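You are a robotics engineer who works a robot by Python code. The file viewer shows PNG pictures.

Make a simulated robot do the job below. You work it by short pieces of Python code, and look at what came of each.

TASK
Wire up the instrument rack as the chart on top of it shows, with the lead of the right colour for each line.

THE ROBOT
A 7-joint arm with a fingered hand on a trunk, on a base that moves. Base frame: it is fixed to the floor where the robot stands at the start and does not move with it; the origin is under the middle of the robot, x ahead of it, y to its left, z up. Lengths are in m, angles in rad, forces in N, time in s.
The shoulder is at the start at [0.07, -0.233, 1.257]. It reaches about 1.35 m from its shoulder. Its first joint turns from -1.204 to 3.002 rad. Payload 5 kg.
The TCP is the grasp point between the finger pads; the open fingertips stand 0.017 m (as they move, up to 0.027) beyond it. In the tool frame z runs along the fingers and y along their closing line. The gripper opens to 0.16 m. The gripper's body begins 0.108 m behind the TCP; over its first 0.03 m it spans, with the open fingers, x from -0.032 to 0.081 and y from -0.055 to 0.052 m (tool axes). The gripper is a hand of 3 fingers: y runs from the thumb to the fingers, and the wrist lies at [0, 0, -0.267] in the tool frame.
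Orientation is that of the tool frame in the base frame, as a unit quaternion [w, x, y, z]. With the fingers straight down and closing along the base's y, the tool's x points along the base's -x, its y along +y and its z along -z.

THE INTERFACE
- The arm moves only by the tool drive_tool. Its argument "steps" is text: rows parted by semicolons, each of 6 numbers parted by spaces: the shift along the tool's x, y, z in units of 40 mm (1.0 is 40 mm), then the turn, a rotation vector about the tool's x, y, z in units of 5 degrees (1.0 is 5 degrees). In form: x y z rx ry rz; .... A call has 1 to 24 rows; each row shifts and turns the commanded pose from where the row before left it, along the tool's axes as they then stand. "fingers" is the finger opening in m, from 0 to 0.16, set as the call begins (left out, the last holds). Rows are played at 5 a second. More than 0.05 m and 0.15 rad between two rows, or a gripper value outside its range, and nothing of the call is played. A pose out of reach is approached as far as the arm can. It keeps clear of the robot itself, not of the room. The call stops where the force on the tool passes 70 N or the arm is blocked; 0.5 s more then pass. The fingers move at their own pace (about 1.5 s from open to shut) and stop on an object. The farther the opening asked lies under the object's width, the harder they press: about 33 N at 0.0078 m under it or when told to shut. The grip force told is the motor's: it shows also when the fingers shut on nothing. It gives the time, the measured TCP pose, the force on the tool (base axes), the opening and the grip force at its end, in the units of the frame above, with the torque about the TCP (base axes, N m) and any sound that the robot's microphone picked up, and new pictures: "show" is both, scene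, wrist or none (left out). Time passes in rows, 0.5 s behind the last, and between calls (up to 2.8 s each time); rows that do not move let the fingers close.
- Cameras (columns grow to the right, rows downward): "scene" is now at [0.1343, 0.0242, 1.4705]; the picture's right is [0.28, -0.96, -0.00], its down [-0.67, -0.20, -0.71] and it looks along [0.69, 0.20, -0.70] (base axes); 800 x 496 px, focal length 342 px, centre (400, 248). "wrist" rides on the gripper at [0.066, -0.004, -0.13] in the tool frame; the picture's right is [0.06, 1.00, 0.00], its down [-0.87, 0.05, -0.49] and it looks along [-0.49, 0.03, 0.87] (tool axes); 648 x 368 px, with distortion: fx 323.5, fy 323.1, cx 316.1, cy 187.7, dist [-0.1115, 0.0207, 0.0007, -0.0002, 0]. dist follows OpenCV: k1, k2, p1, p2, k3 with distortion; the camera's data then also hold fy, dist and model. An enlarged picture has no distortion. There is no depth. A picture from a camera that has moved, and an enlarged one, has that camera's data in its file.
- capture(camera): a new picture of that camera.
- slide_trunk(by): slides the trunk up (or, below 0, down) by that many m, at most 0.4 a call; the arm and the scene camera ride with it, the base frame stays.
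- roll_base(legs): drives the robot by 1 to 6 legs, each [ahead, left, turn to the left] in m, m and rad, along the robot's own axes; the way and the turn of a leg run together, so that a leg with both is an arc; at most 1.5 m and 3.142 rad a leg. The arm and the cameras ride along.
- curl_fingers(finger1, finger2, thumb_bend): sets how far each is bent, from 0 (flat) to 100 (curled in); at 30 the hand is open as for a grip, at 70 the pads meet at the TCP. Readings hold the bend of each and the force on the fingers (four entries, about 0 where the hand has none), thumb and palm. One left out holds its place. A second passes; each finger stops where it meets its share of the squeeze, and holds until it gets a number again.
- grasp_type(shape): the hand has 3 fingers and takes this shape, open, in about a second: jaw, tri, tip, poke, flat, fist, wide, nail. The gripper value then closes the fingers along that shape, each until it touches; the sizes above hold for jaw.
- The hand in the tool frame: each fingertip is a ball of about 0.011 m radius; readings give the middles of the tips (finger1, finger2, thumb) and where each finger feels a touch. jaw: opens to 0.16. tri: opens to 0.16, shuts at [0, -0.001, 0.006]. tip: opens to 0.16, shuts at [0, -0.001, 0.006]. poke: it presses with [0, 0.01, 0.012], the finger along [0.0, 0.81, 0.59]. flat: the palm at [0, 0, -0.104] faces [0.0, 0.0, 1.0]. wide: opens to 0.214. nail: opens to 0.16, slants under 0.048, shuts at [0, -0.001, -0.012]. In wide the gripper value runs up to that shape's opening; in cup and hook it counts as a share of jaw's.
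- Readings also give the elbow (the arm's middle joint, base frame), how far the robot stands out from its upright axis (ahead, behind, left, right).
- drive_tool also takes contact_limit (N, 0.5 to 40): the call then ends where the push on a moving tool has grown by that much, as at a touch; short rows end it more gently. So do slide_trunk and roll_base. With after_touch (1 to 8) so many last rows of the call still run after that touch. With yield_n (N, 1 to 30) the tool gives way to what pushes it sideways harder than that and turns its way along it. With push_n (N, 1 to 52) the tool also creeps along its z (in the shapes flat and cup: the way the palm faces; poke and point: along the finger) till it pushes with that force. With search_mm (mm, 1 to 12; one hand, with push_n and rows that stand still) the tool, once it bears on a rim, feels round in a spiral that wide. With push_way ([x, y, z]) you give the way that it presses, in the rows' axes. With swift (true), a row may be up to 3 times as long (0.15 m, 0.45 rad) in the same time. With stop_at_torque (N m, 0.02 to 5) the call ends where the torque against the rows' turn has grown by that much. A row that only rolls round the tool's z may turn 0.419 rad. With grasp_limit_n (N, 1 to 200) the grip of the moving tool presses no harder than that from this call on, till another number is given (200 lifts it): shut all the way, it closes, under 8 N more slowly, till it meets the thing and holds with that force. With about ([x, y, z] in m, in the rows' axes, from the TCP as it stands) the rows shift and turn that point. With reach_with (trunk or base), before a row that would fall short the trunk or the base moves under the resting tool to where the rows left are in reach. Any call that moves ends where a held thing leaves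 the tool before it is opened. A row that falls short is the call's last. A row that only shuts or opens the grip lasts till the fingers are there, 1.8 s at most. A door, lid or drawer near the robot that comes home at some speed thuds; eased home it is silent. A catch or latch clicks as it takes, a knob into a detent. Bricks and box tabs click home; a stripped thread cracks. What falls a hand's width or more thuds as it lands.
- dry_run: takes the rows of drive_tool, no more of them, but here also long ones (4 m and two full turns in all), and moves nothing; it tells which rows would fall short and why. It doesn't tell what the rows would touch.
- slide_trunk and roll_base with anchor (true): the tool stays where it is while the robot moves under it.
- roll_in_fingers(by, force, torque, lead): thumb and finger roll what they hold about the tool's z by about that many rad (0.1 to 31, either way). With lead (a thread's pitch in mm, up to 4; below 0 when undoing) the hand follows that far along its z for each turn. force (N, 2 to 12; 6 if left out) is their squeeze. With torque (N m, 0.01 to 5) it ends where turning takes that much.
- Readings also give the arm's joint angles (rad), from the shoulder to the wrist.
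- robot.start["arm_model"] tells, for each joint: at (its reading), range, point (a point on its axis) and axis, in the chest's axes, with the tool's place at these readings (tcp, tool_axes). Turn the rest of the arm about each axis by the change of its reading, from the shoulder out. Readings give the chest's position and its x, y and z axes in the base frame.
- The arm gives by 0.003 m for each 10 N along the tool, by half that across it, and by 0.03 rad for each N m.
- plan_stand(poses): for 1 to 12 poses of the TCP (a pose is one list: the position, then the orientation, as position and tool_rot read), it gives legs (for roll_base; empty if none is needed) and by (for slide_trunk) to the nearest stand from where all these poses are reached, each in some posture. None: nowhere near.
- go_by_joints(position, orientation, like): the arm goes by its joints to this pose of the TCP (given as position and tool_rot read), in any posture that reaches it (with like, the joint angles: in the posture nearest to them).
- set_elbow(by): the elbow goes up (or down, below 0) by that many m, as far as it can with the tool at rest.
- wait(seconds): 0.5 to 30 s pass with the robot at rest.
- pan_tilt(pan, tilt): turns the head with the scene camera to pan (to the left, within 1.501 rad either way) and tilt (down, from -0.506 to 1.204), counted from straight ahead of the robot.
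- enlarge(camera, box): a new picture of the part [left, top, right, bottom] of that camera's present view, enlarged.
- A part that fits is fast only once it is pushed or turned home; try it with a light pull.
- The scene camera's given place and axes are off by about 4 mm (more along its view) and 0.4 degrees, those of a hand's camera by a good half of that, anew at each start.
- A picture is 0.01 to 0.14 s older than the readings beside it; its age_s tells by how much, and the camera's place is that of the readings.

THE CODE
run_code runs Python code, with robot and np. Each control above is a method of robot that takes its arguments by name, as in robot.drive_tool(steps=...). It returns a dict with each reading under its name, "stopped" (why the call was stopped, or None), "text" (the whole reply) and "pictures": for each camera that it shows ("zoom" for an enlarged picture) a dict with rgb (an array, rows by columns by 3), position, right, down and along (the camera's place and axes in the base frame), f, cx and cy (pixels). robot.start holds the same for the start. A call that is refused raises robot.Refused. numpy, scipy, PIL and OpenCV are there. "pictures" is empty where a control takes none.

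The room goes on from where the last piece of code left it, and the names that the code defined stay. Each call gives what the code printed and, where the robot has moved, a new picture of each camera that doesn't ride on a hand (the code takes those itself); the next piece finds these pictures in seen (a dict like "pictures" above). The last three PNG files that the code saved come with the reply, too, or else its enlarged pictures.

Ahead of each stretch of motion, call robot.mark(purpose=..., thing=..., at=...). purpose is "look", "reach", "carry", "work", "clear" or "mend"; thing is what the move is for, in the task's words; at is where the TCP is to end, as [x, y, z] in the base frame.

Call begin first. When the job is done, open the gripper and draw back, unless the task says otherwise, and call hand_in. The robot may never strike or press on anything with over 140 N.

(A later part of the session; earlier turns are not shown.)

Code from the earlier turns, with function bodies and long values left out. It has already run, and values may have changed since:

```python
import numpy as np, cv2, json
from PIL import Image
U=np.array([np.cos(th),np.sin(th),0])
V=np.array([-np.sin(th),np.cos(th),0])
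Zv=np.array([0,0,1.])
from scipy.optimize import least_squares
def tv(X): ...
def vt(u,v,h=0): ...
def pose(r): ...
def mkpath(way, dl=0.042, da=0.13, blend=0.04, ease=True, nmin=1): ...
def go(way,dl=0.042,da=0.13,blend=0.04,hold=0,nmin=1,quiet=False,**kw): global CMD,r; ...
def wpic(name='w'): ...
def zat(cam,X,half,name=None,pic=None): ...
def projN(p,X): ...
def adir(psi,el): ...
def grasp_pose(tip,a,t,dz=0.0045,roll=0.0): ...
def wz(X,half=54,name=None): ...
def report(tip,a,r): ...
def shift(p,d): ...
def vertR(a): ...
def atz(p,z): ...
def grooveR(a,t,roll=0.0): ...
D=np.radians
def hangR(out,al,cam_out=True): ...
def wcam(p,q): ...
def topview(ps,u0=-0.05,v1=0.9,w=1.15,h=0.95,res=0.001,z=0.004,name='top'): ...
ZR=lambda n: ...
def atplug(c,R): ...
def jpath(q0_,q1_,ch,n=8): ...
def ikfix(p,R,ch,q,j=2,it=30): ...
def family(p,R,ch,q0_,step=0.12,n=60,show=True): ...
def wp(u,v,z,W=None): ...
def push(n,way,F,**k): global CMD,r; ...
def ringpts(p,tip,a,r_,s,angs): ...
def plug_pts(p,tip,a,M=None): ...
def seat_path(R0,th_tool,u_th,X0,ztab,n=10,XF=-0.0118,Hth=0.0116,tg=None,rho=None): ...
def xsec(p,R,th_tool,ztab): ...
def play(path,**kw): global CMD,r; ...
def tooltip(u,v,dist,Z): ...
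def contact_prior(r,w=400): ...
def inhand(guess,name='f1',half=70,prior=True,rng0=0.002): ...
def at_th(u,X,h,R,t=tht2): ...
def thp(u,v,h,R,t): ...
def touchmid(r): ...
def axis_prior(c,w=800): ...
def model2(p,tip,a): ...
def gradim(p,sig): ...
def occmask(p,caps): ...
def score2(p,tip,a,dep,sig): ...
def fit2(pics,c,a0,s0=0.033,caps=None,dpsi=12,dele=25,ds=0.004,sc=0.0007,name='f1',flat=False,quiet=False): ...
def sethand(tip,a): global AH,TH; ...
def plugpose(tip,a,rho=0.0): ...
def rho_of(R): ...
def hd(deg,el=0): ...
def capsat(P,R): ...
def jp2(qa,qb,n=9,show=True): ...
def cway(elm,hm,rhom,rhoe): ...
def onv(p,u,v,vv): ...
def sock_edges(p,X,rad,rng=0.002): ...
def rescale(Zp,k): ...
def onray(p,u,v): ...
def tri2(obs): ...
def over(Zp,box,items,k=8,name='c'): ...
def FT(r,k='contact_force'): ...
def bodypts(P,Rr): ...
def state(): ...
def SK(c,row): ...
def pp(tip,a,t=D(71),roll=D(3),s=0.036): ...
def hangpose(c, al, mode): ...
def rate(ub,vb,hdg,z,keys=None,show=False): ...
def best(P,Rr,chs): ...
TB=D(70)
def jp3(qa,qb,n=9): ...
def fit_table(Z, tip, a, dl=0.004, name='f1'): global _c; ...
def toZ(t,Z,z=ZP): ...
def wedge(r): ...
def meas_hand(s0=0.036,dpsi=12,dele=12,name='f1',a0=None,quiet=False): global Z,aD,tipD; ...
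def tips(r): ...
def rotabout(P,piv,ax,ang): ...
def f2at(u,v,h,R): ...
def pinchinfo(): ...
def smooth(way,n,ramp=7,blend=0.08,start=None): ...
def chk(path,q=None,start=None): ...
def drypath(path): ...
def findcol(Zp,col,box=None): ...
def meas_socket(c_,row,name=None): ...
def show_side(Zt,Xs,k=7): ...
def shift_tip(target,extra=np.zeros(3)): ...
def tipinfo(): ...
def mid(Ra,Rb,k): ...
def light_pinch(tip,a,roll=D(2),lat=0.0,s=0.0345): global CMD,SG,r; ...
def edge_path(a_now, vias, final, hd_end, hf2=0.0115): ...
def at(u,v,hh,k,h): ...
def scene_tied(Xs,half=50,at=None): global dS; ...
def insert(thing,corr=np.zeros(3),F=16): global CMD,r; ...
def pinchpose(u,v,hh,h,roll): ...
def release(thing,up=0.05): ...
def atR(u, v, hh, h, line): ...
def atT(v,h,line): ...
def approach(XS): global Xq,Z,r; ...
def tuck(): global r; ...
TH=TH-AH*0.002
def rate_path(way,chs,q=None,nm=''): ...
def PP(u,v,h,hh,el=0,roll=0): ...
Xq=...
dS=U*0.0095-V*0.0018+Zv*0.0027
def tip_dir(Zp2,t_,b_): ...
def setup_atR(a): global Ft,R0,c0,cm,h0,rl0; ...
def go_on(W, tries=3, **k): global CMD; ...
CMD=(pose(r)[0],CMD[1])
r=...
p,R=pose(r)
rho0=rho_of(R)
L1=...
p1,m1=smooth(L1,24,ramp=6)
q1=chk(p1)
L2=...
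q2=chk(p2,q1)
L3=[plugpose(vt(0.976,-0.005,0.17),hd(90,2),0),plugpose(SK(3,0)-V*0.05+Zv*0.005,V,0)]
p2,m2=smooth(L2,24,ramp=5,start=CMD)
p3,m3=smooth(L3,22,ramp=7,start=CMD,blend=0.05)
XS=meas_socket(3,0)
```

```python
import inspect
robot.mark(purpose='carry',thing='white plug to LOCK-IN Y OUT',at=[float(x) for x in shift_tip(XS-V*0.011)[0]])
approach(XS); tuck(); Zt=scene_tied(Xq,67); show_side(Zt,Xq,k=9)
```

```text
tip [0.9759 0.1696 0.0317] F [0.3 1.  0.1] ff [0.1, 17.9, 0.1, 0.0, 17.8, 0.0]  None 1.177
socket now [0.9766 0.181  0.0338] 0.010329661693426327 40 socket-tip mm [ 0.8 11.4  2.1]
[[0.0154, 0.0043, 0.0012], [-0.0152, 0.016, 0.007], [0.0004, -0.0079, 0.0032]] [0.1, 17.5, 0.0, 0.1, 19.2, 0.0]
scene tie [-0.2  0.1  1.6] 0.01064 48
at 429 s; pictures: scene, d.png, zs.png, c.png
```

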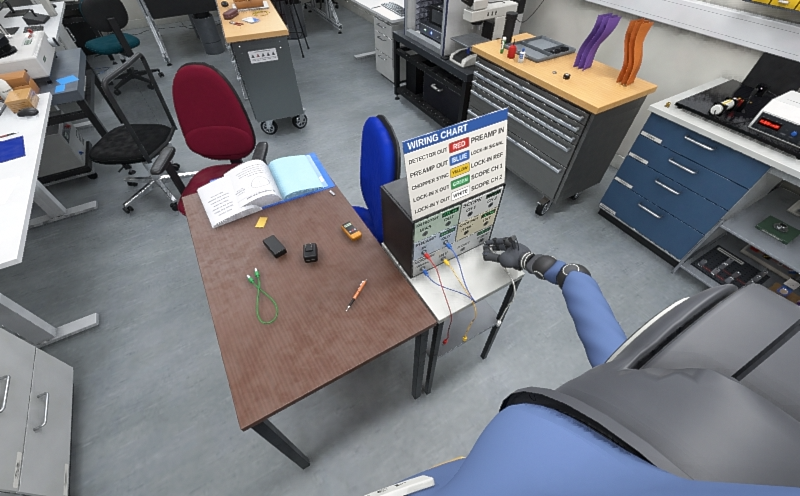

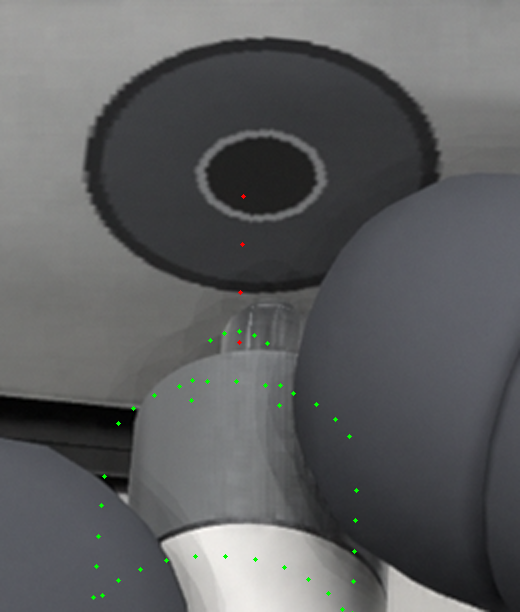

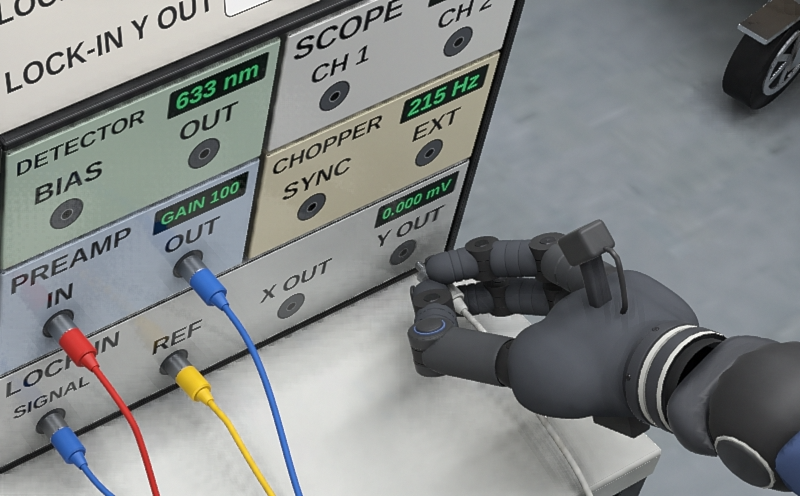

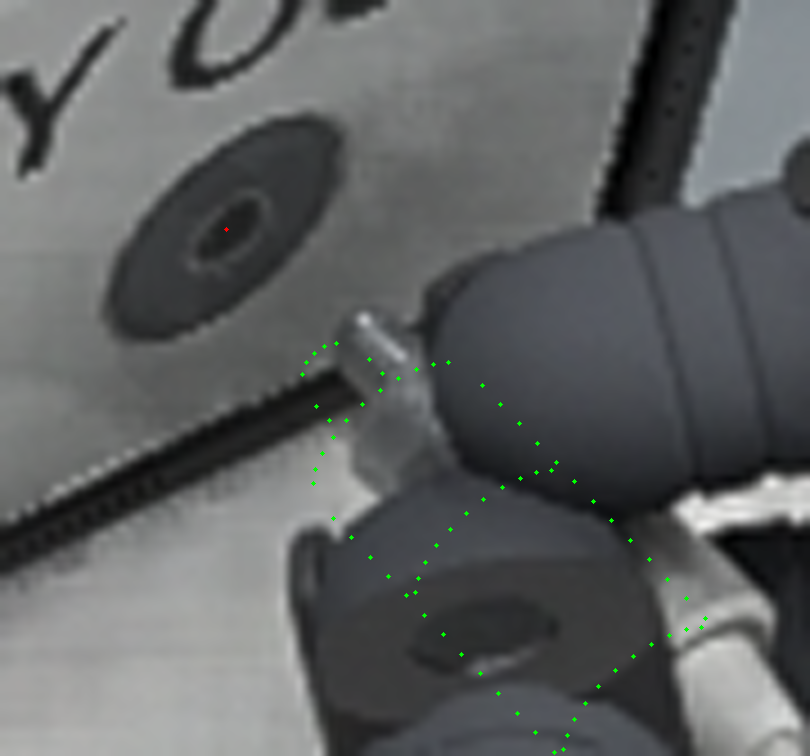

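```python
p,R=pose(r);print(r['touch'],r['fingertips'])
Z=wz(XS-V*0.015,70,'za')
Xq,rad,n,res=sock_edges(Z,XS,0.0104,0.002);print(tv(Xq),rad,n)
meas_hand()
p,R=pose(r)
Zt=scene_tied(Xq,67); show_side(Zt,Xq,k=9)
print('socket-tip',((tv(Xq)-tv(p+R@TH))*1e3).round(1))
```

```text
[None, [-0.0124, 0.011, 0.0046], [-0.0036, 0.0003, 0.0044]] [[0.0154, 0.0043, 0.0012], [-0.0152, 0.016, 0.007], [0.0004, -0.0079, 0.0032]]
[0.9766 0.181  0.0338] 0.010376554175156132 32
fit: tv [0.9789 0.1665 0.0273] head 85.4 el -9.9 s 32.9 off -0.1 0.7 n 18 res 0.63 sd deg [0.6 3.9]
f1 s 27.9 right -4.6 up 22.6 | f2 s 31.3 right 9.2 up -7.5 | th s 32.0 right -15.6 up 7.1 | 
in hand mm [ 2.8238 10.2196 34.6301] [0.3261 0.0933 0.9407] angle to z 19.8
half wedge 8 nail s 15.0
scene tie [ 0.1 -0.   0. ] 0.01071 48
socket-tip [-2.3 14.5  6.5]
at 429 s; pictures: f1.png, zs.png, c.png
```

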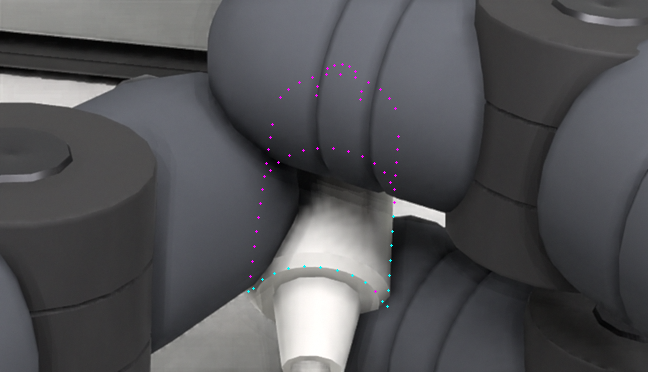

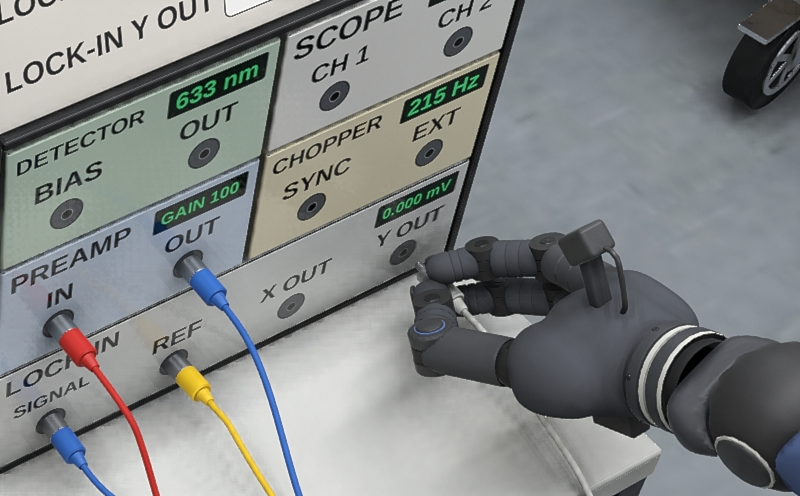

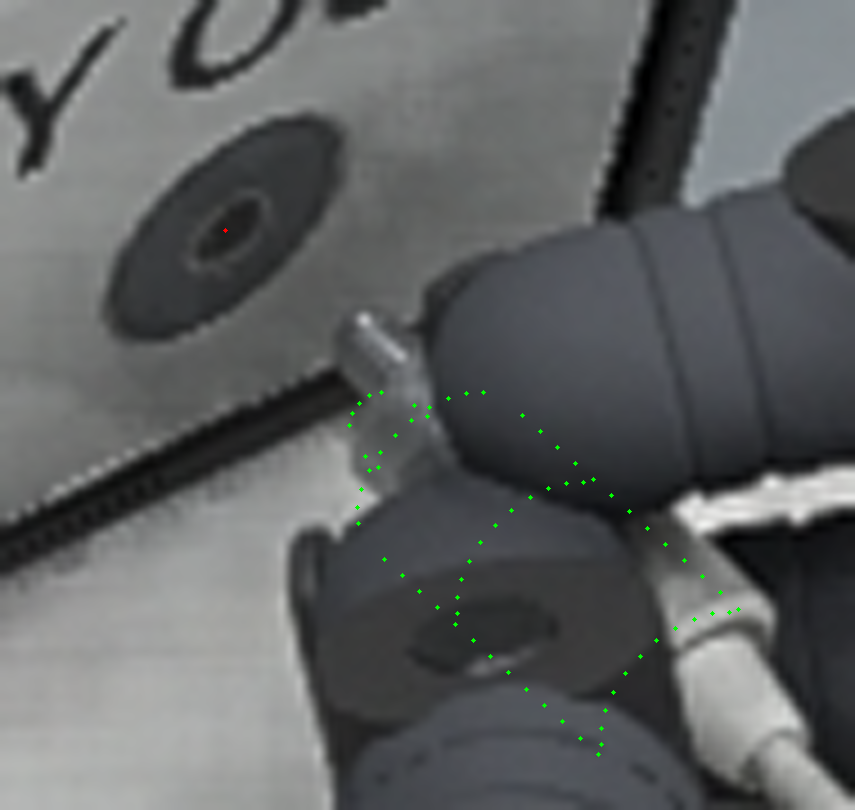

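```python
TH0=np.array([0.0082,0.0075,0.0352]);AH0=np.array([0.4972,0.0468,0.8664]);TH,AH=TH0.copy(),AH0/np.linalg.norm(AH0)
Zw=wz(XS-V*0.015,70,'za');cc=projN(Zw,Xq)[0].astype(int);o=np.array([max(0,cc[0]-130),max(0,cc[1]-90)]);print(cc,o,projN(Zw,Xq))
box,k=show_side(Zt,Xq,k=9);print(box,k)
w_=o+np.array([260,341])/2; s_=np.array(box[:2])+np.array([368,343])/k
Xb,res=tri2([(Zw,*w_),(Zt,*s_)]);print('ball centre',tv(Xb),res,'pred',tv(p+R@(TH-AH*0.0025)))
# rear face centre
print(projN(Zw,p+R@(TH-AH*0.038)),(projN(Zt,p+R@(TH-AH*0.038))-box[:2])*k)
im=Zw['rgb'].copy();Image.fromarray(im).save('za.png')
Image.fromarray(cv2.resize(Zt['rgb'][box[1]:box[3]+15,box[0]:box[2]+10],None,fx=k,fy=k,interpolation=cv2.INTER_CUBIC)).save('c.png')
```

```text
[345  85] [215   0] [[345.6146  85.7939]]
(378, 227, 468, 311) 9
ball centre [0.9765 0.1656 0.0364] [np.float64(0.005478121619445775), np.float64(0.005478121619293562)] pred [0.9759 0.167  0.0316]
[[317.2117 458.3376]] [[651.3693 709.7586]]
at 429 s; pictures: za.png, c.png
```

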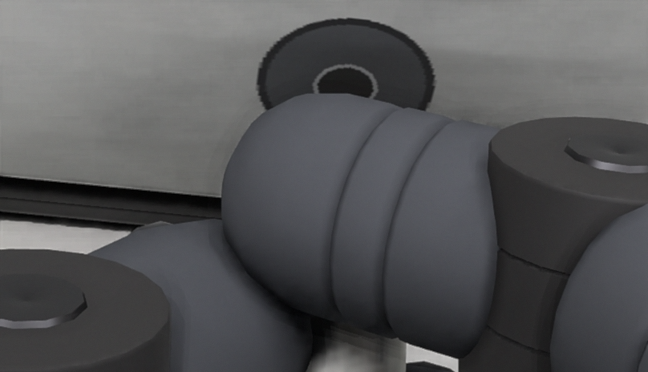

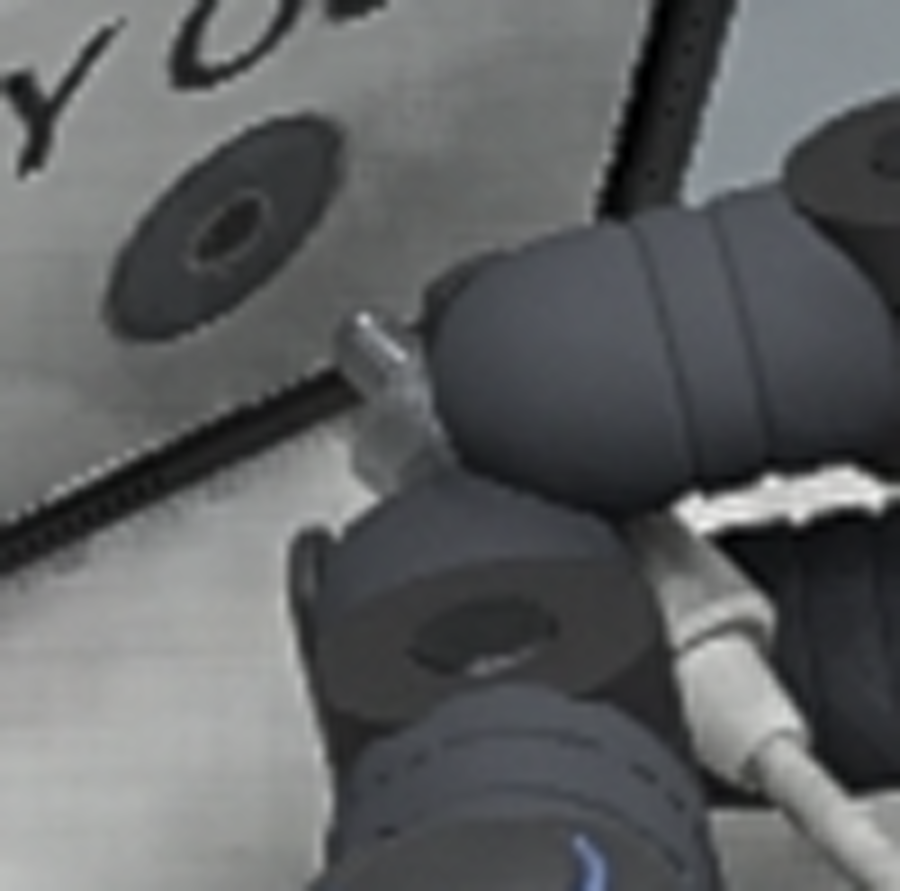

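```python
Xr,res=tri2([(Z,320,303),(Zt,*(np.array(box[:2])+np.array([716,648])/k))]);print(tv(Xr),res,np.linalg.norm(Xb-Xr))
a=(Xb-Xr)/np.linalg.norm(Xb-Xr);print('head',np.degrees(np.arctan2(a@V,a@U)),'el',np.degrees(np.arcsin(a[2])))
tip=Xb+a*0.0025
over(Zt,(box[0],box[1],box[2]+10,box[3]+15),[(model2(Zt,tip,a)[0],(0,255,0))],k=9)
over(Z,(0,0,648,372),[(model2(Z,tip,a)[0],(0,255,0))],k=1,name='d')
print('touch mid',tv(touchmid(r)),'axis at s=.033',tv(tip-a*0.033))
```

```text
[0.9755 0.1276 0.0407] [np.float64(0.43050985721059326), np.float64(0.43050985721067436)] 0.03819672110771581
head 88.56383111645857 el -6.40156993819494
touch mid [0.9748 0.1348 0.0325] axis at s=.033 [0.9757 0.1353 0.0398]
at 429 s; pictures: c.png, d.png
```

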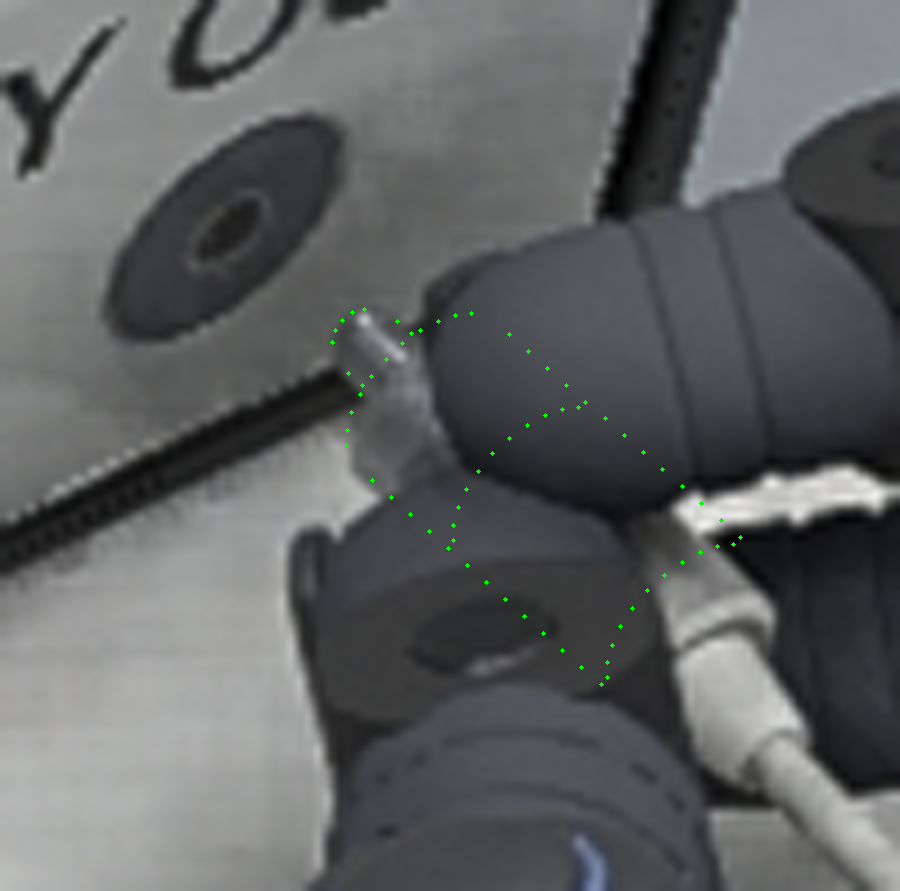

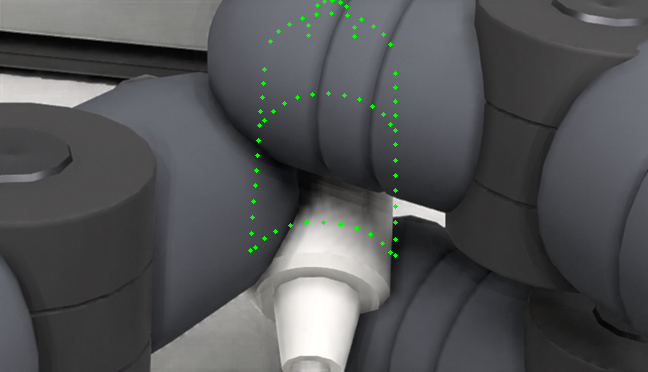

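```python
def dcurve(p_,P,uv):
    q=projN(p_,P);d=np.linalg.norm(q-uv,axis=1);i=d.argmin();i=min(max(i,1),len(q)-2);t=q[i+1]-q[i-1];t/=np.linalg.norm(t);return (uv-q[i])@np.array([-t[1],t[0]])
def curves(p_,tip,a):
    c=p_['position']-tip;cp=c-(c@a)*a;Dd=np.linalg.norm(cp);e1=cp/Dd;e2=np.cross(a,e1);C={}
    ph=np.radians(np.linspace(-100,100,81))[:,None]
    for n,s in (('a0',.0088),('a1',.0205),('a2',.0372)):C[n]=tip-a*s+.007*(np.cos(ph)*e1+np.sin(ph)*e2)
    for n,sg in (('s+',1),('s-',-1)):
        f=sg*np.arccos(.007/Dd);C[n]=tip-a*np.linspace(0.005,.04,50)[:,None]+.007*(np.cos(f)*e1+np.sin(f)*e2)
    return C
def resid(x):
    a=adir(x[3],x[4]);tip=x[:3];e=[]
    for p_,kind,uv,w in OBS:
        uv=np.array(uv,float);sc=np.linalg.norm(tip-p_['position'])/p_['f']*1e3
        if kind=='ball':e+=list((projN(p_,tip-a*.0025)[0]-uv)*sc*w)
        else:
            C=curves(p_,tip,a)
            e.append((dcurve(p_,C[kind],uv) if kind!='s' else min((dcurve(p_,C[n],uv) for n in('s+','s-')),key=abs))*sc*w)
    return np.array(e)
dw=lambda x,y:o+np.array([x,y])/2; ds_=lambda x,y:np.array(box[:2])+np.array([x,y])/9
OBS=[(Zw,'ball',dw(260,341),1),(Zw,'a0',dw(262,350),1),(Zw,'a1',dw(255,523),1),(Zw,'s',dw(135,450),1),(Zw,'s',dw(132,490),1),(Zw,'s',dw(386,575),1),
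(Z,'a2',(320,267),1),(Z,'s',(392,205),1),(Z,'s',(389,290),1),(Z,'s',(253,295),1),
(Zt,'ball',ds_(368,343),0.7),(Zt,'s',ds_(378,493),0.5),(Zt,'s',ds_(678,515),0.7),(Zt,'s',ds_(765,598),0.7),(Zt,'a2',ds_(720,622),0.5)]
a=R@AH;s=least_squares(resid,np.r_[Xb,np.arctan2(a[1],a[0]),0.05],x_scale=[1e-3]*3+[.02]*2,diff_step=None)
tip=s.x[:3];a=adir(*s.x[3:]);print(s.fun.round(2));print(tv(tip),'head',np.degrees(np.arctan2(a@V,a@U)),'el',np.degrees(s.x[4]))
over(Zt,(box[0],box[1],box[2]+10,box[3]+15),[(model2(Zt,tip,a)[0],(0,255,0))],k=9)
over(Z,(0,0,648,372),[(model2(Z,tip,a)[0],(0,255,0))],k=1,name='d2')
print('touch mid',tv(touchmid(r)),'axis at s=.033',tv(tip-a*0.033))
```

```text
[ 0.19 -0.08  0.07 -0.58 -0.37 -0.35  0.09  0.21  0.28  0.47 -0.27  0.3  -0.08  0.02 -0.08 -0.4   0.6 ]
[0.9766 0.1678 0.037 ] head 89.5033831611314 el 2.512620471208543
touch mid [0.9748 0.1348 0.0325] axis at s=.033 [0.9763 0.1348 0.0355]
at 429 s; pictures: c.png, d2.png
```

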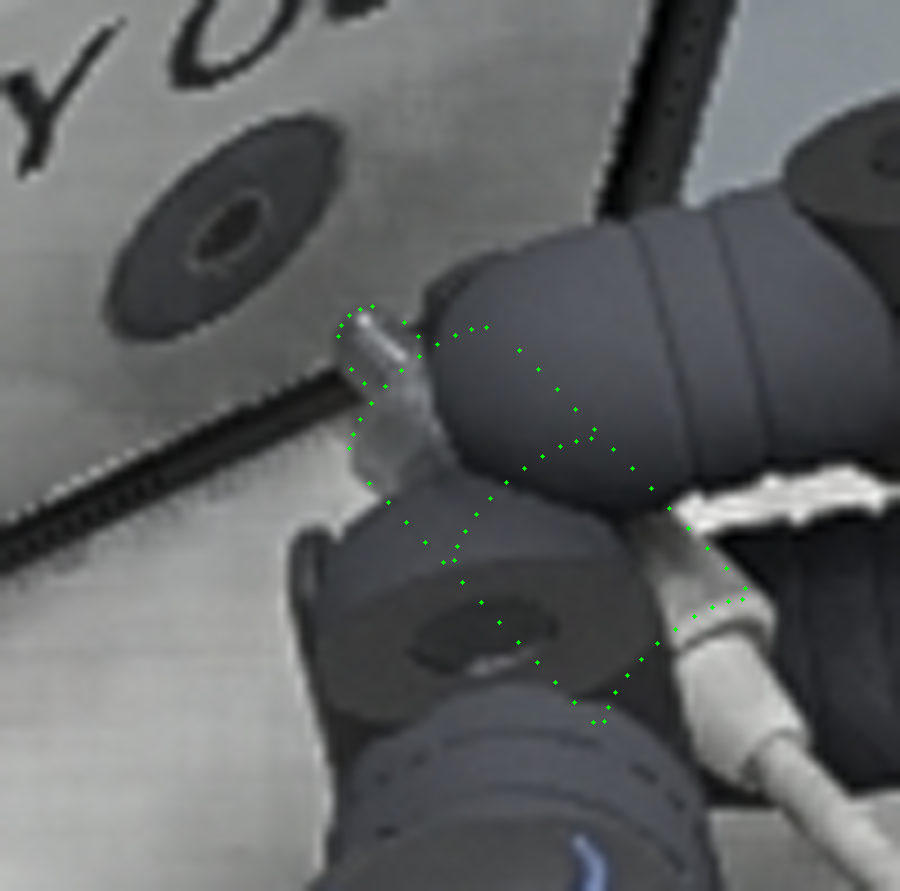

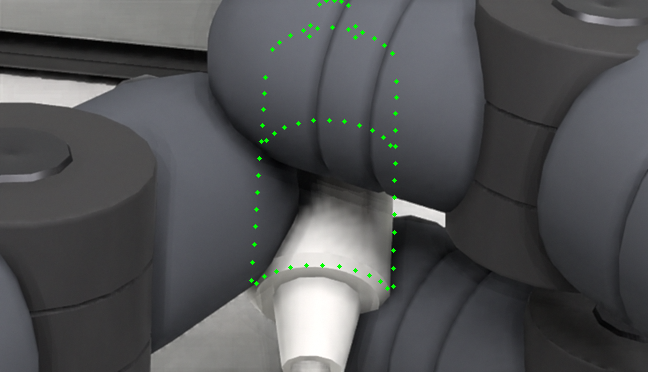

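```python
sethand(tip,a)
ok=insert('white plug into LOCK-IN Y OUT',np.array([0,0,-0.0028]));print(ok)
Zt=scene_tied(SK(2,0),67,at=Xq); show_side(Zt,Xq,k=9)
```

```text
in hand mm [12.0011  8.2959 31.0676] [0.5261 0.0314 0.8498] angle to z 31.8
tip [0.976  0.1834 0.0347] F [-0.3 -0.3  0.1] ff [0.0, 17.5, 0.0, 0.0, 20.3, 0.0]  stopped in row 7: the force on the tool changed by as much as was asked; the commanded pose now lies on the row's line, as far along as the tool got 1.177
tip [0.9758 0.1918 0.0342] F [ -2.1 -13.9   0.7] ff [0.0, 19.3, 0.0, 0.0, 23.8, 0.0] snap None 1.177
tip [0.9754 0.19   0.0355] F [0.4 7.6 0.3] ff [0.0, 16.1, 0.0, 0.0, 17.8, 0.0]  None 1.177
True
scene tie [-0.5  0.2 -0.1] 0.01073 43
at 434 s; pictures: scene, zs.png, c.png
```

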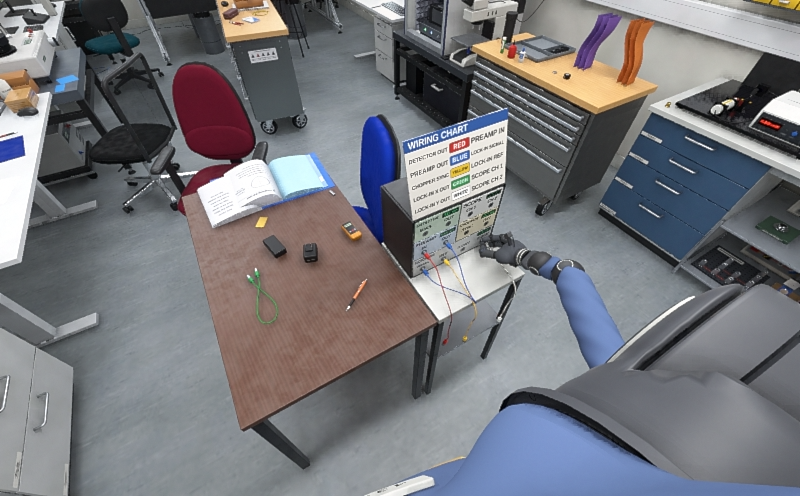

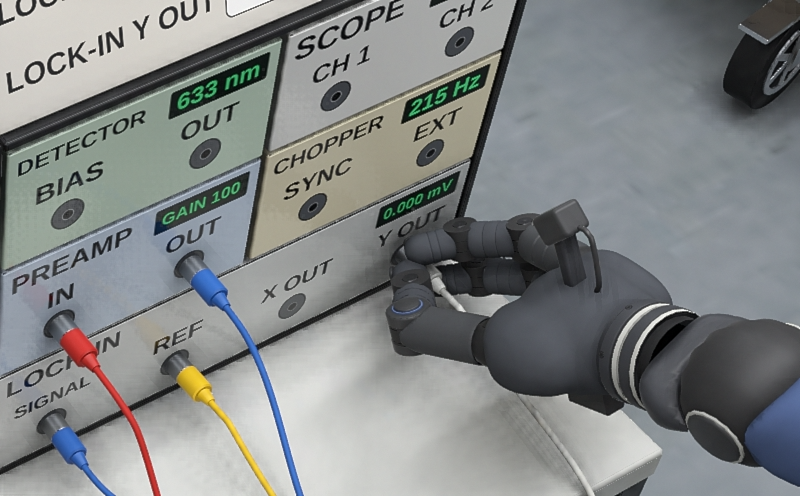

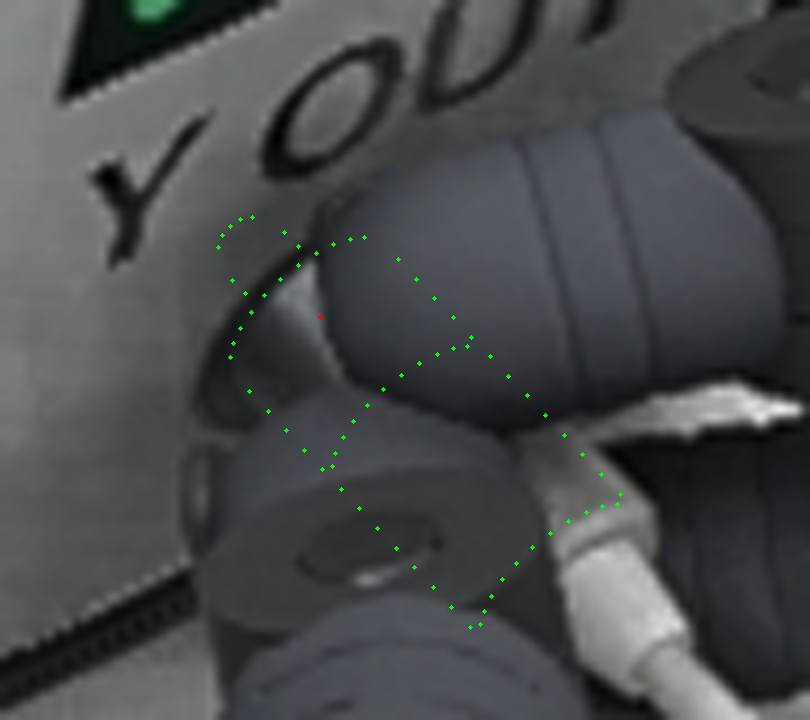

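```python
Zs=zat('scene',vt(0.18,0.44,0)-dS,40,'zs');Zg=dict(Zs,position=Zs['position']+dS)
Zs2=zat('scene',vt(0.18,0.37,0)-dS,75,'zs2')
print(CMD[0],tv(CMD[0]),r['joint angles'])
```

```text
[ 1.3596 -0.2786  0.7794] [0.9678 0.1568 0.0399] [-0.073, 0.513, 0.447, 1.22, -0.644, -0.086, 1.847]
at 434 s; pictures: zs.png, zs2.png
```

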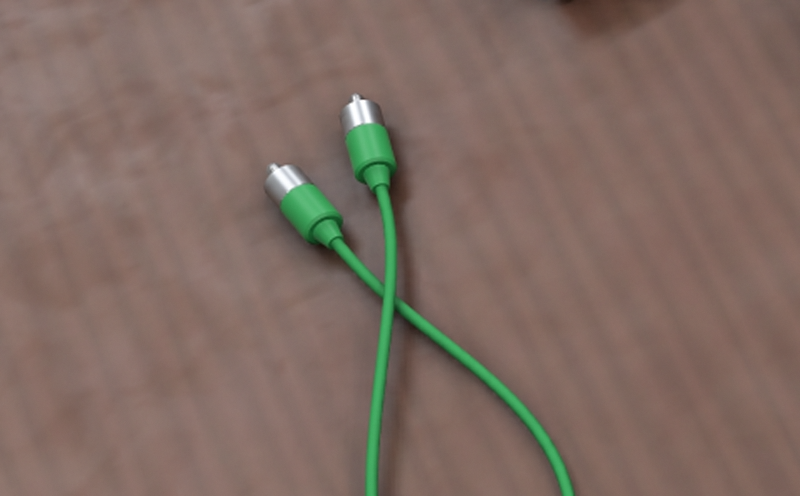

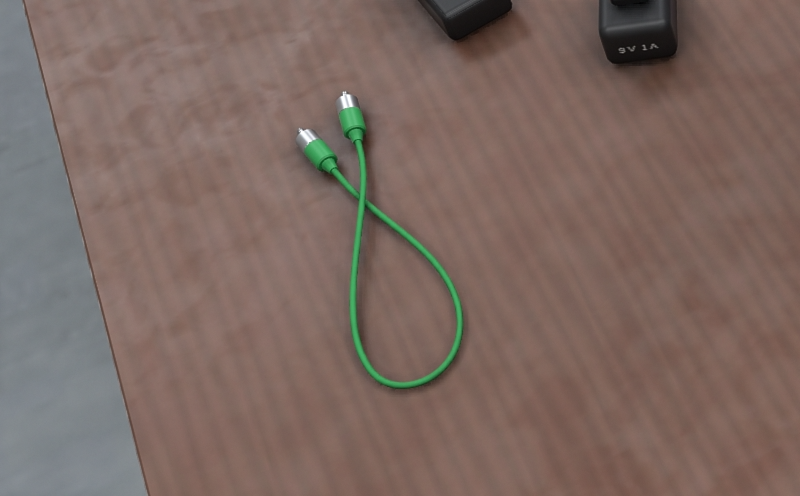

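```python
tipG,aG=tip_dir(Zg,(356,95),(376,172))
tipG2,aG2=tip_dir(Zg,(272,165),(324,228))
import linecache
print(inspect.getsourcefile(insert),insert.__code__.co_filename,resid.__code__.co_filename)
ks=[k_ for k_ in linecache.cache if 'site-packages' not in k_ and 'lib/python' not in k_];print(len(ks),ks[-25:])
```

```text
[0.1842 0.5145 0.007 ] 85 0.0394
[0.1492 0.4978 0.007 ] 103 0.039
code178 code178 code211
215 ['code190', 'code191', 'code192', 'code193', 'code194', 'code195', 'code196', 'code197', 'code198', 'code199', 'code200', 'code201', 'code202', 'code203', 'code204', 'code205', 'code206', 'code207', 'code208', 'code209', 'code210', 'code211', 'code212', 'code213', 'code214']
at 434 s; pictures: none, as the robot has not moved
```

```python
release('white plug in LOCK-IN Y OUT',up=0.06)
SG=0.016;pg,Rg=grasp_pose(tipG,aG,TB,dz=0.005,roll=D(1))
way=[(vt(0.88,0.04,0.21),mid(CMD[1],Rg,0.15)),(vt(0.60,0.06,0.25),mid(CMD[1],Rg,0.45)),(vt(0.27,0.36,0.15),mid(CMD[1],Rg,0.9)),(pg+Zv*0.06-aG*0.012,Rg),(pg+Zv*0.022-aG*0.002,Rg)]
p1,m1=smooth(way,34,ramp=6,blend=0.05);print(m1);chk(p1)
if m1<1 and drypath(p1):
    robot.mark(purpose='reach',thing='green plug',at=[float(x) for x in pg])
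    play(p1[:17],fingers=0.016);play(p1[17:]+[p1[-1]])
    w=wpic('w');Z=wz(tipG-aG*0.024-U*0.01,80,'za');tipG,aG=fit_table(Z,tipG,aG,dl=0.006);report(tipG,aG,r)
```

```text
{'time': 437.8, 'stopped': None, 'position': [1.3377, -0.3387, 0.8383], 'tool_rot': [-0.277, 0.7, 0.505, 0.422], 'contact_force': [-0.2, -0.8, -0.2], 'wrist_torque': [0.01, 0.01, 0.03], 'width': 0.0325, 'finger_force': 0.0, 'fingertips': [[0.0151, 0.0261, 0.006], [-0.0157, 0.0271, 0.0067], [0.0004, -0.0277, 0.0044]], 'finger forces': [0.0, 0.0, 0.1, 0.1, 0.1, 0.0], 'joint angles': [-0.22, 0.51, 0.557, 1.438, -0.707, -0.141, 1.951], 'robot x, y, heading': [0.3857, -0.6676, 1.177], 'trunk travel left (down, up)': [-0.929, 0.011]}
EXTRA {"joints allow a turn about the tool's z of": [5.411, -5.934]}
0.7743537176005503
  max err 0.0000 min marg 0.29 end q [ 0.54 -0.11 -0.76  0.7   0.57 -0.22  1.63]
  dry: every row is in reach
{'time': 441.6, 'stopped': None, 'position': [0.9301, -0.1417, 0.9677], 'tool_rot': [-0.233, 0.637, 0.548, 0.49], 'contact_force': [-0.9, -0.2, 1.0], 'wrist_torque': [-0.01, 0.03, -0.01], 'width': 0.0156, 'finger_force': 0.1, 'fingertips': [[0.0154, 0.0173, 0.006], [-0.0151, 0.019, 0.0073], [-0.0005, -0.0194, 0.0053]], 'finger forces': [0.1, 0.0, 0.1, 0.0, 0.1, 0.1], 'joint angles': [-0.302, 0.003, 0.143, 2.112, -0.152, -0.656, 1.393], 'robot x, y, heading': [0.3857, -0.6676, 1.177], 'trunk travel left (down, up)': [-0.929, 0.011]}
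EXTRA {"joints allow a turn about the tool's z of": [0.0, -4.887]}
{'time': 445.5, 'stopped': None, 'position': [0.7402, 0.3112, 0.7862], 'tool_rot': [-0.203, 0.582, 0.577, 0.536], 'contact_force': [0.0, 0.4, -0.6], 'wrist_torque': [0.01, -0.01, 0.0], 'width': 0.0156, 'finger_force': 0.1, 'fingertips': [[0.0154, 0.0173, 0.006], [-0.0151, 0.019, 0.0073], [-0.0005, -0.0194, 0.0053]], 'finger forces': [0.0, 0.0, 0.1, 0.1, 0.1, 0.0], 'joint angles': [0.45, -0.176, -0.464, 0.805, 0.478, -0.117, 1.339], 'robot x, y, heading': [0.3857, -0.6676, 1.177], 'trunk travel left (down, up)': [-0.929, 0.011]}
EXTRA {"joints allow a turn about the tool's z of": [0.0, -6.283]}
plug tip [0.757  0.3297 0.7465] psi 64.8 el -0.0 n 54 med res px 0.77 
table fit [0.189  0.5128 0.0071] head 85.5
f1 s 10.9 right 2.0 up 57.4 | f2 s 18.8 right 16.1 up 31.5 | th s 22.0 right -24.9 up 30.0 |
at 446 s; pictures: scene, w.png, za.png, f1.png
```

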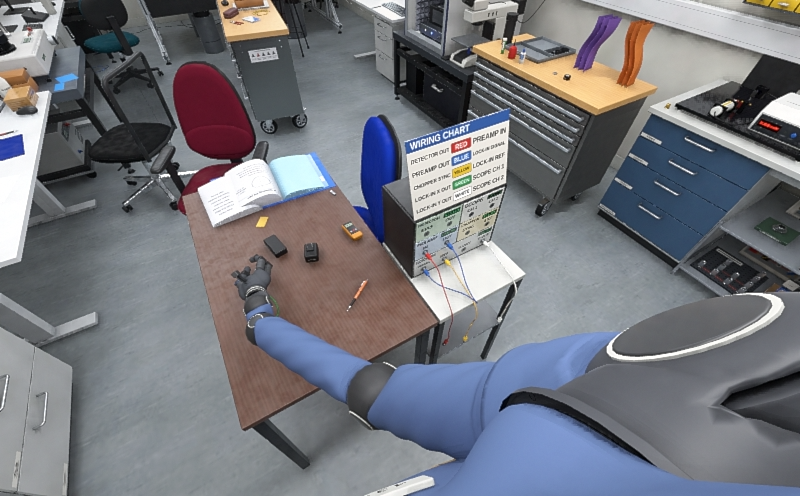

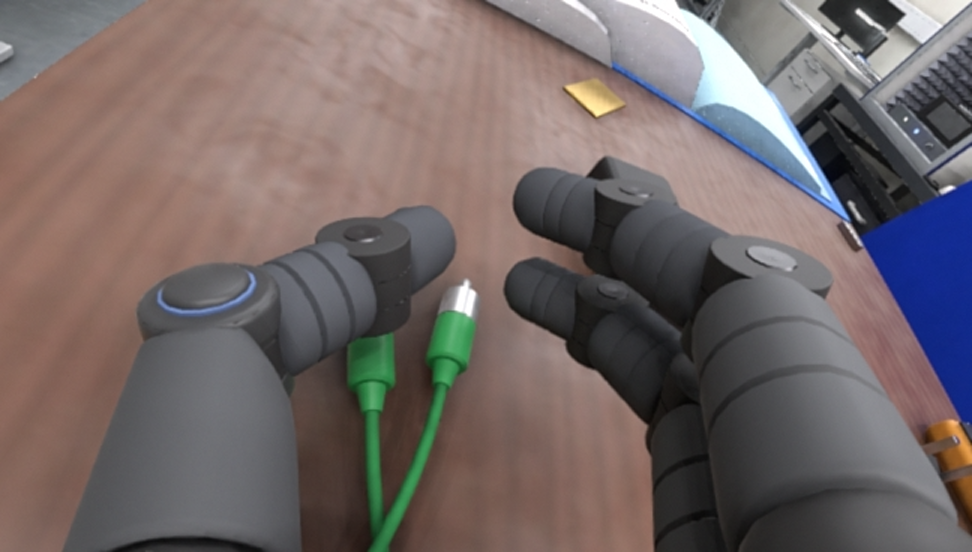

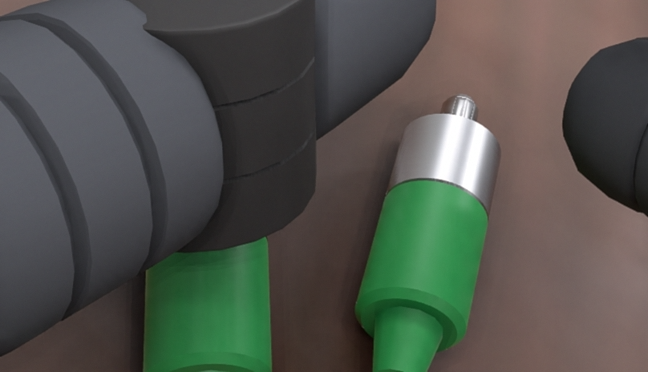

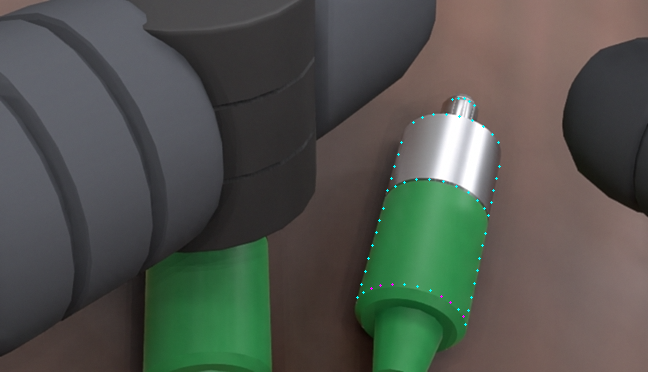

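```python
t0=tipG.copy(); tipG=toZ(tipG-aG*0.02,Z)+aG*0.02; print(tv(tipG))
tipN=tipG2+(tipG-vt(0.1842,0.5145,0.007));aN=aG2
over(Z,(0,0,648,372),[(model2(Z,tipN+(t0-tipG),aN)[0],(0,255,255))],k=1)
def segd(a,b,c,d):
    P=a+(b-a)*np.linspace(0,1,25)[:,None];Q=c+(d-c)*np.linspace(0,1,25)[:,None];M=np.linalg.norm(P[:,None]-Q[None],axis=2);i,j=np.unravel_index(M.argmin(),M.shape);return M.min(),(P[i]-Q[j])/M.min()
for roll in (2,8):
  for s in (0.008,0.012,0.016,0.022,0.028,0.035):
    o_=[]
    for lat in (0,0.004,0.008):
        SG=s;pg,Rg=grasp_pose(tipG+np.cross(aG,Zv)*lat,aG,TB,dz=0.005,roll=D(roll))
        C=capsat(pg,Rg)[6:10];ds=[(segd(a_,b_,tipN-aN*0.011,tipN-aN*0.036),c_) for a_,b_,c_ in C];i=np.argmin([d[0][0]-d[1] for d in ds]);(dd,nn),c_=ds[i]
        o_.append('%d: %.1f n%s'%(i,(dd-c_-0.007)*1e3,(nn@np.column_stack([U,V,Zv])).round(1)))
    print(roll,s,o_)
print([ (tv(a_),tv(b_),c_) for a_,b_,c_ in C])
```

```text
[0.1891 0.5129 0.007 ]
2 0.008 ['1: -18.0 n[0.5 0.3 0.8]', '1: -14.9 n[0.9 0.3 0.4]', '2: -12.1 n[0.2 0.  1. ]']
2 0.012 ['1: -18.5 n[ 0.1 -0.1  1. ]', '1: -16.1 n[0.9 0.1 0.5]', '1: -12.5 n[0.9 0.2 0.3]']
2 0.016 ['1: -18.2 n[-0.5 -0.   0.9]', '1: -17.1 n[0.8 0.2 0.6]', '1: -13.7 n[0.9 0.2 0.3]']
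2 0.022 ['1: -16.9 n[-0.8 -0.3  0.6]', '1: -18.2 n[0.3 0.3 0.9]', '1: -15.4 n[0.9 0.3 0.4]']
2 0.028 ['1: -15.3 n[-0.9 -0.2  0.4]', '1: -18.2 n[-0.4 -0.1  0.9]', '1: -17.0 n[0.8 0.1 0.6]']
2 0.035 ['0: -13.7 n[0.1 0.  1. ]', '1: -14.6 n[-0.3 -0.9  0.3]', '1: -14.4 n[ 0.3 -0.8  0.5]']
8 0.008 ['1: -15.3 n[ 0.3 -0.   1. ]', '1: -13.4 n[0.7 0.2 0.7]', '1: -10.4 n[0.8 0.2 0.5]']
8 0.012 ['1: -15.5 n[ 0. -0.  1.]', '1: -14.2 n[0.6 0.1 0.8]', '1: -11.4 n[0.8 0.2 0.5]']
8 0.016 ['1: -15.4 n[-0.2 -0.   1. ]', '1: -14.9 n[0.4 0.1 0.9]', '1: -12.4 n[0.8 0.2 0.6]']
8 0.022 ['1: -14.6 n[-0.5 -0.2  0.8]', '1: -15.4 n[ 0.2 -0.1  1. ]', '1: -13.8 n[0.6 0.2 0.7]']
8 0.028 ['1: -13.5 n[-0.7 -0.1  0.7]', '1: -15.4 n[-0.2 -0.   1. ]', '1: -14.8 n[0.5 0.1 0.9]']
8 0.035 ['0: -11.3 n[0.2 0.1 1. ]', '1: -13.0 n[-0.3 -0.7  0.7]', '1: -12.9 n[ 0.2 -0.7  0.7]']
[(array([0.1736, 0.4782, 0.0133]), array([0.1625, 0.4576, 0.0174]), 0.0122), (array([0.1608, 0.4596, 0.0228]), array([0.1642, 0.4557, 0.012 ]), 0.0135), (array([0.1625, 0.4576, 0.0174]), array([0.1389, 0.4163, 0.0258]), 0.0135), (array([0.1389, 0.4163, 0.0258]), array([0.1603, 0.3691, 0.0499]), 0.018)]
at 446 s; pictures: c.png
```

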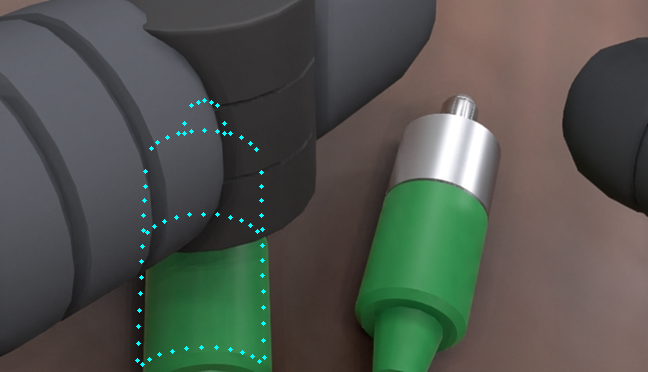

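```python
def gp(tip,a,t,s,lat=0,dz=0.0065,roll=2):
    global SG
    SG=s;return grasp_pose(tip+np.cross(a,Zv)*lat,a,D(t),dz=dz,roll=D(roll))
def clr(P,tp_,a_n):
    C=capsat(*P);ds=[segd(a_,b_,tp_-a_n*0.011,tp_-a_n*0.040)[0]-c_-0.007 for a_,b_,c_ in C];i=int(np.argmin(ds));return '%d:%.1f'%(i,ds[i]*1e3)
for t in (30,38,45,52):
    print(t,[(s,clr(gp(tipG,aG,t,s,0.002),tipN,aN)) for s in (0.010,0.014,0.018,0.022)])
for lat in (0.02,0.03,0.04,0.05):
    print(lat,[(t,clr(gp(tipG,hd(78),t,0.033,lat),tipN,aN)) for t in (40,50,60,70)])
P1=gp(tipG,aG,38,0.014,0.002);chk([P1]);print(tv(CMD[0])-tv(pose(r)[0]))
```

```text
30 [(0.01, '7:-0.2'), (0.014, '6:-1.9'), (0.018, '6:-3.7'), (0.022, '6:-5.1')]
38 [(0.01, '7:-3.3'), (0.014, '7:-3.5'), (0.018, '6:-4.6'), (0.022, '6:-5.6')]
45 [(0.01, '7:-6.1'), (0.014, '7:-6.3'), (0.018, '7:-6.4'), (0.022, '7:-6.4')]
52 [(0.01, '7:-9.0'), (0.014, '7:-9.2'), (0.018, '7:-9.3'), (0.022, '7:-9.3')]
0.02 [(40, '7:-2.9'), (50, '7:-6.9'), (60, '7:-10.6'), (70, '7:-13.4')]
0.03 [(40, '7:2.5'), (50, '7:-0.5'), (60, '7:-2.8'), (70, '8:-6.6')]
0.04 [(40, '7:10.3'), (50, '8:7.5'), (60, '8:4.1'), (70, '8:1.0')]
0.05 [(40, '8:18.1'), (50, '8:15.1'), (60, '8:12.0'), (70, '8:9.3')]
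  max err 0.0000 min marg 0.22 end q [ 0.6  -0.18 -0.36  0.75  0.27 -0.74  1.36]
[-0.0005  0.0045 -0.0042]
at 446 s; pictures: none, as the robot has not moved
```

```python
rt=np.cross(aG,Zv)
way=[gp(tipG,aG,36,0.012,0.0,dz=0.022,roll=4),gp(tipG,aG,30,0.012,0.0,dz=0.0068,roll=5),gp(tipG,aG,30,0.018,0.014,dz=0.0065,roll=4),gp(tipG,aG,42,0.024,0.032,dz=0.0065,roll=3),gp(tipG,hd(80),62,0.028,0.047,dz=0.0065,roll=2)]
for P in way:print(clr(P,tipN,aN),tv(P[0]+P[1]@np.array(r['fingertips'][2])),tv(P[0]+P[1]@np.array(r['fingertips'][1])))
path=mkpath([CMD]+way,0.01,0.1,0.003);chk(path);print(len(path));drypath(path)
```

```text
6:10.3 [0.1674 0.501  0.0296] [0.2084 0.5017 0.0271]
6:-0.3 [0.1674 0.5009 0.0149] [0.2084 0.5016 0.0113]
7:4.4 [0.1809 0.4938 0.0142] [0.2219 0.4945 0.0113]
7:11.4 [0.1984 0.4866 0.0135] [0.2395 0.4872 0.0122]
8:9.6 [0.2099 0.4797 0.0128] [0.2509 0.4759 0.0133]
  max err 0.0000 min marg 0.24 end q [ 0.52 -0.02 -0.81  0.83  0.55 -0.46  1.72]
16
  dry: every row is in reach
at 446 s; pictures: scene
```

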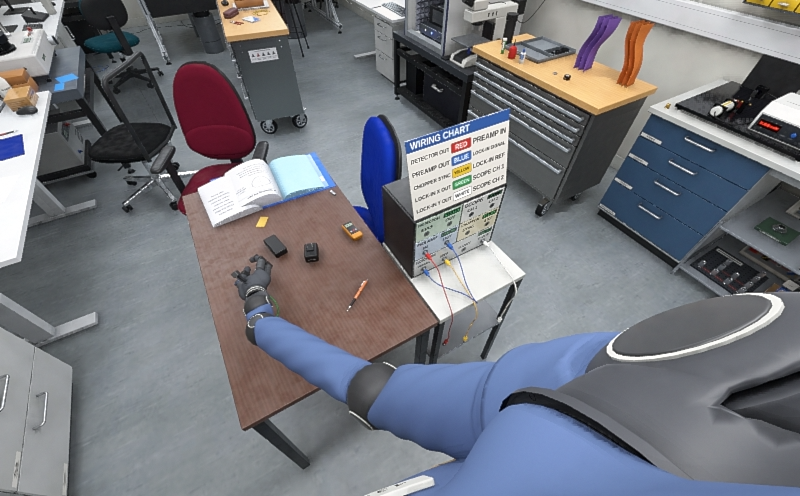

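```python
robot.mark(purpose='reach',thing='green plug (ease it clear of its twin)',at=[float(x) for x in way[-1][0]])
off=CMD[0]-pose(r)[0]
W0=gp(tipG,aG,30,0.012,0.002,dz=0.019,roll=3)
go([(W0[0]+off,W0[1])],dl=0.01,da=0.11,quiet=True);report(tipG,aG,r)
off=CMD[0]-pose(r)[0];print(off*1e3)
way=[gp(tipG,aG,30,0.012,0.002,dz=0.008,roll=3),gp(tipG,aG,31,0.018,0.014,dz=0.0078,roll=3),gp(tipG,aG,42,0.024,0.032,dz=0.0075,roll=2),gp(tipG,hd(81),60,0.028,0.046,dz=0.0075,roll=2)]
go([(a_+off,b_) for a_,b_ in way],dl=0.007,da=0.07,blend=0.002,hold=1,quiet=True,contact_limit=8);print(r['stopped']);pinchinfo()
w=wpic('w')
```

```text
f1 s -13.3 right 8.6 up 32.2 | f2 s 9.3 right 22.4 up 16.9 | th s 13.2 right -18.5 up 19.2 | 
[ 0.7678  4.0829 -3.9206]
None
bend [66.0, 66.0, 66.0] f2 [0.2489 0.4753 0.0139] th [0.209  0.479  0.0129] forces [0.0, 0.1, 0.0, 0.1, 3.5, 0.1] [-1.2  0.5  3.5]
  touches [None, None, array([0.2108, 0.4861, 0.0008])]
at 451 s; pictures: scene, w.png
```

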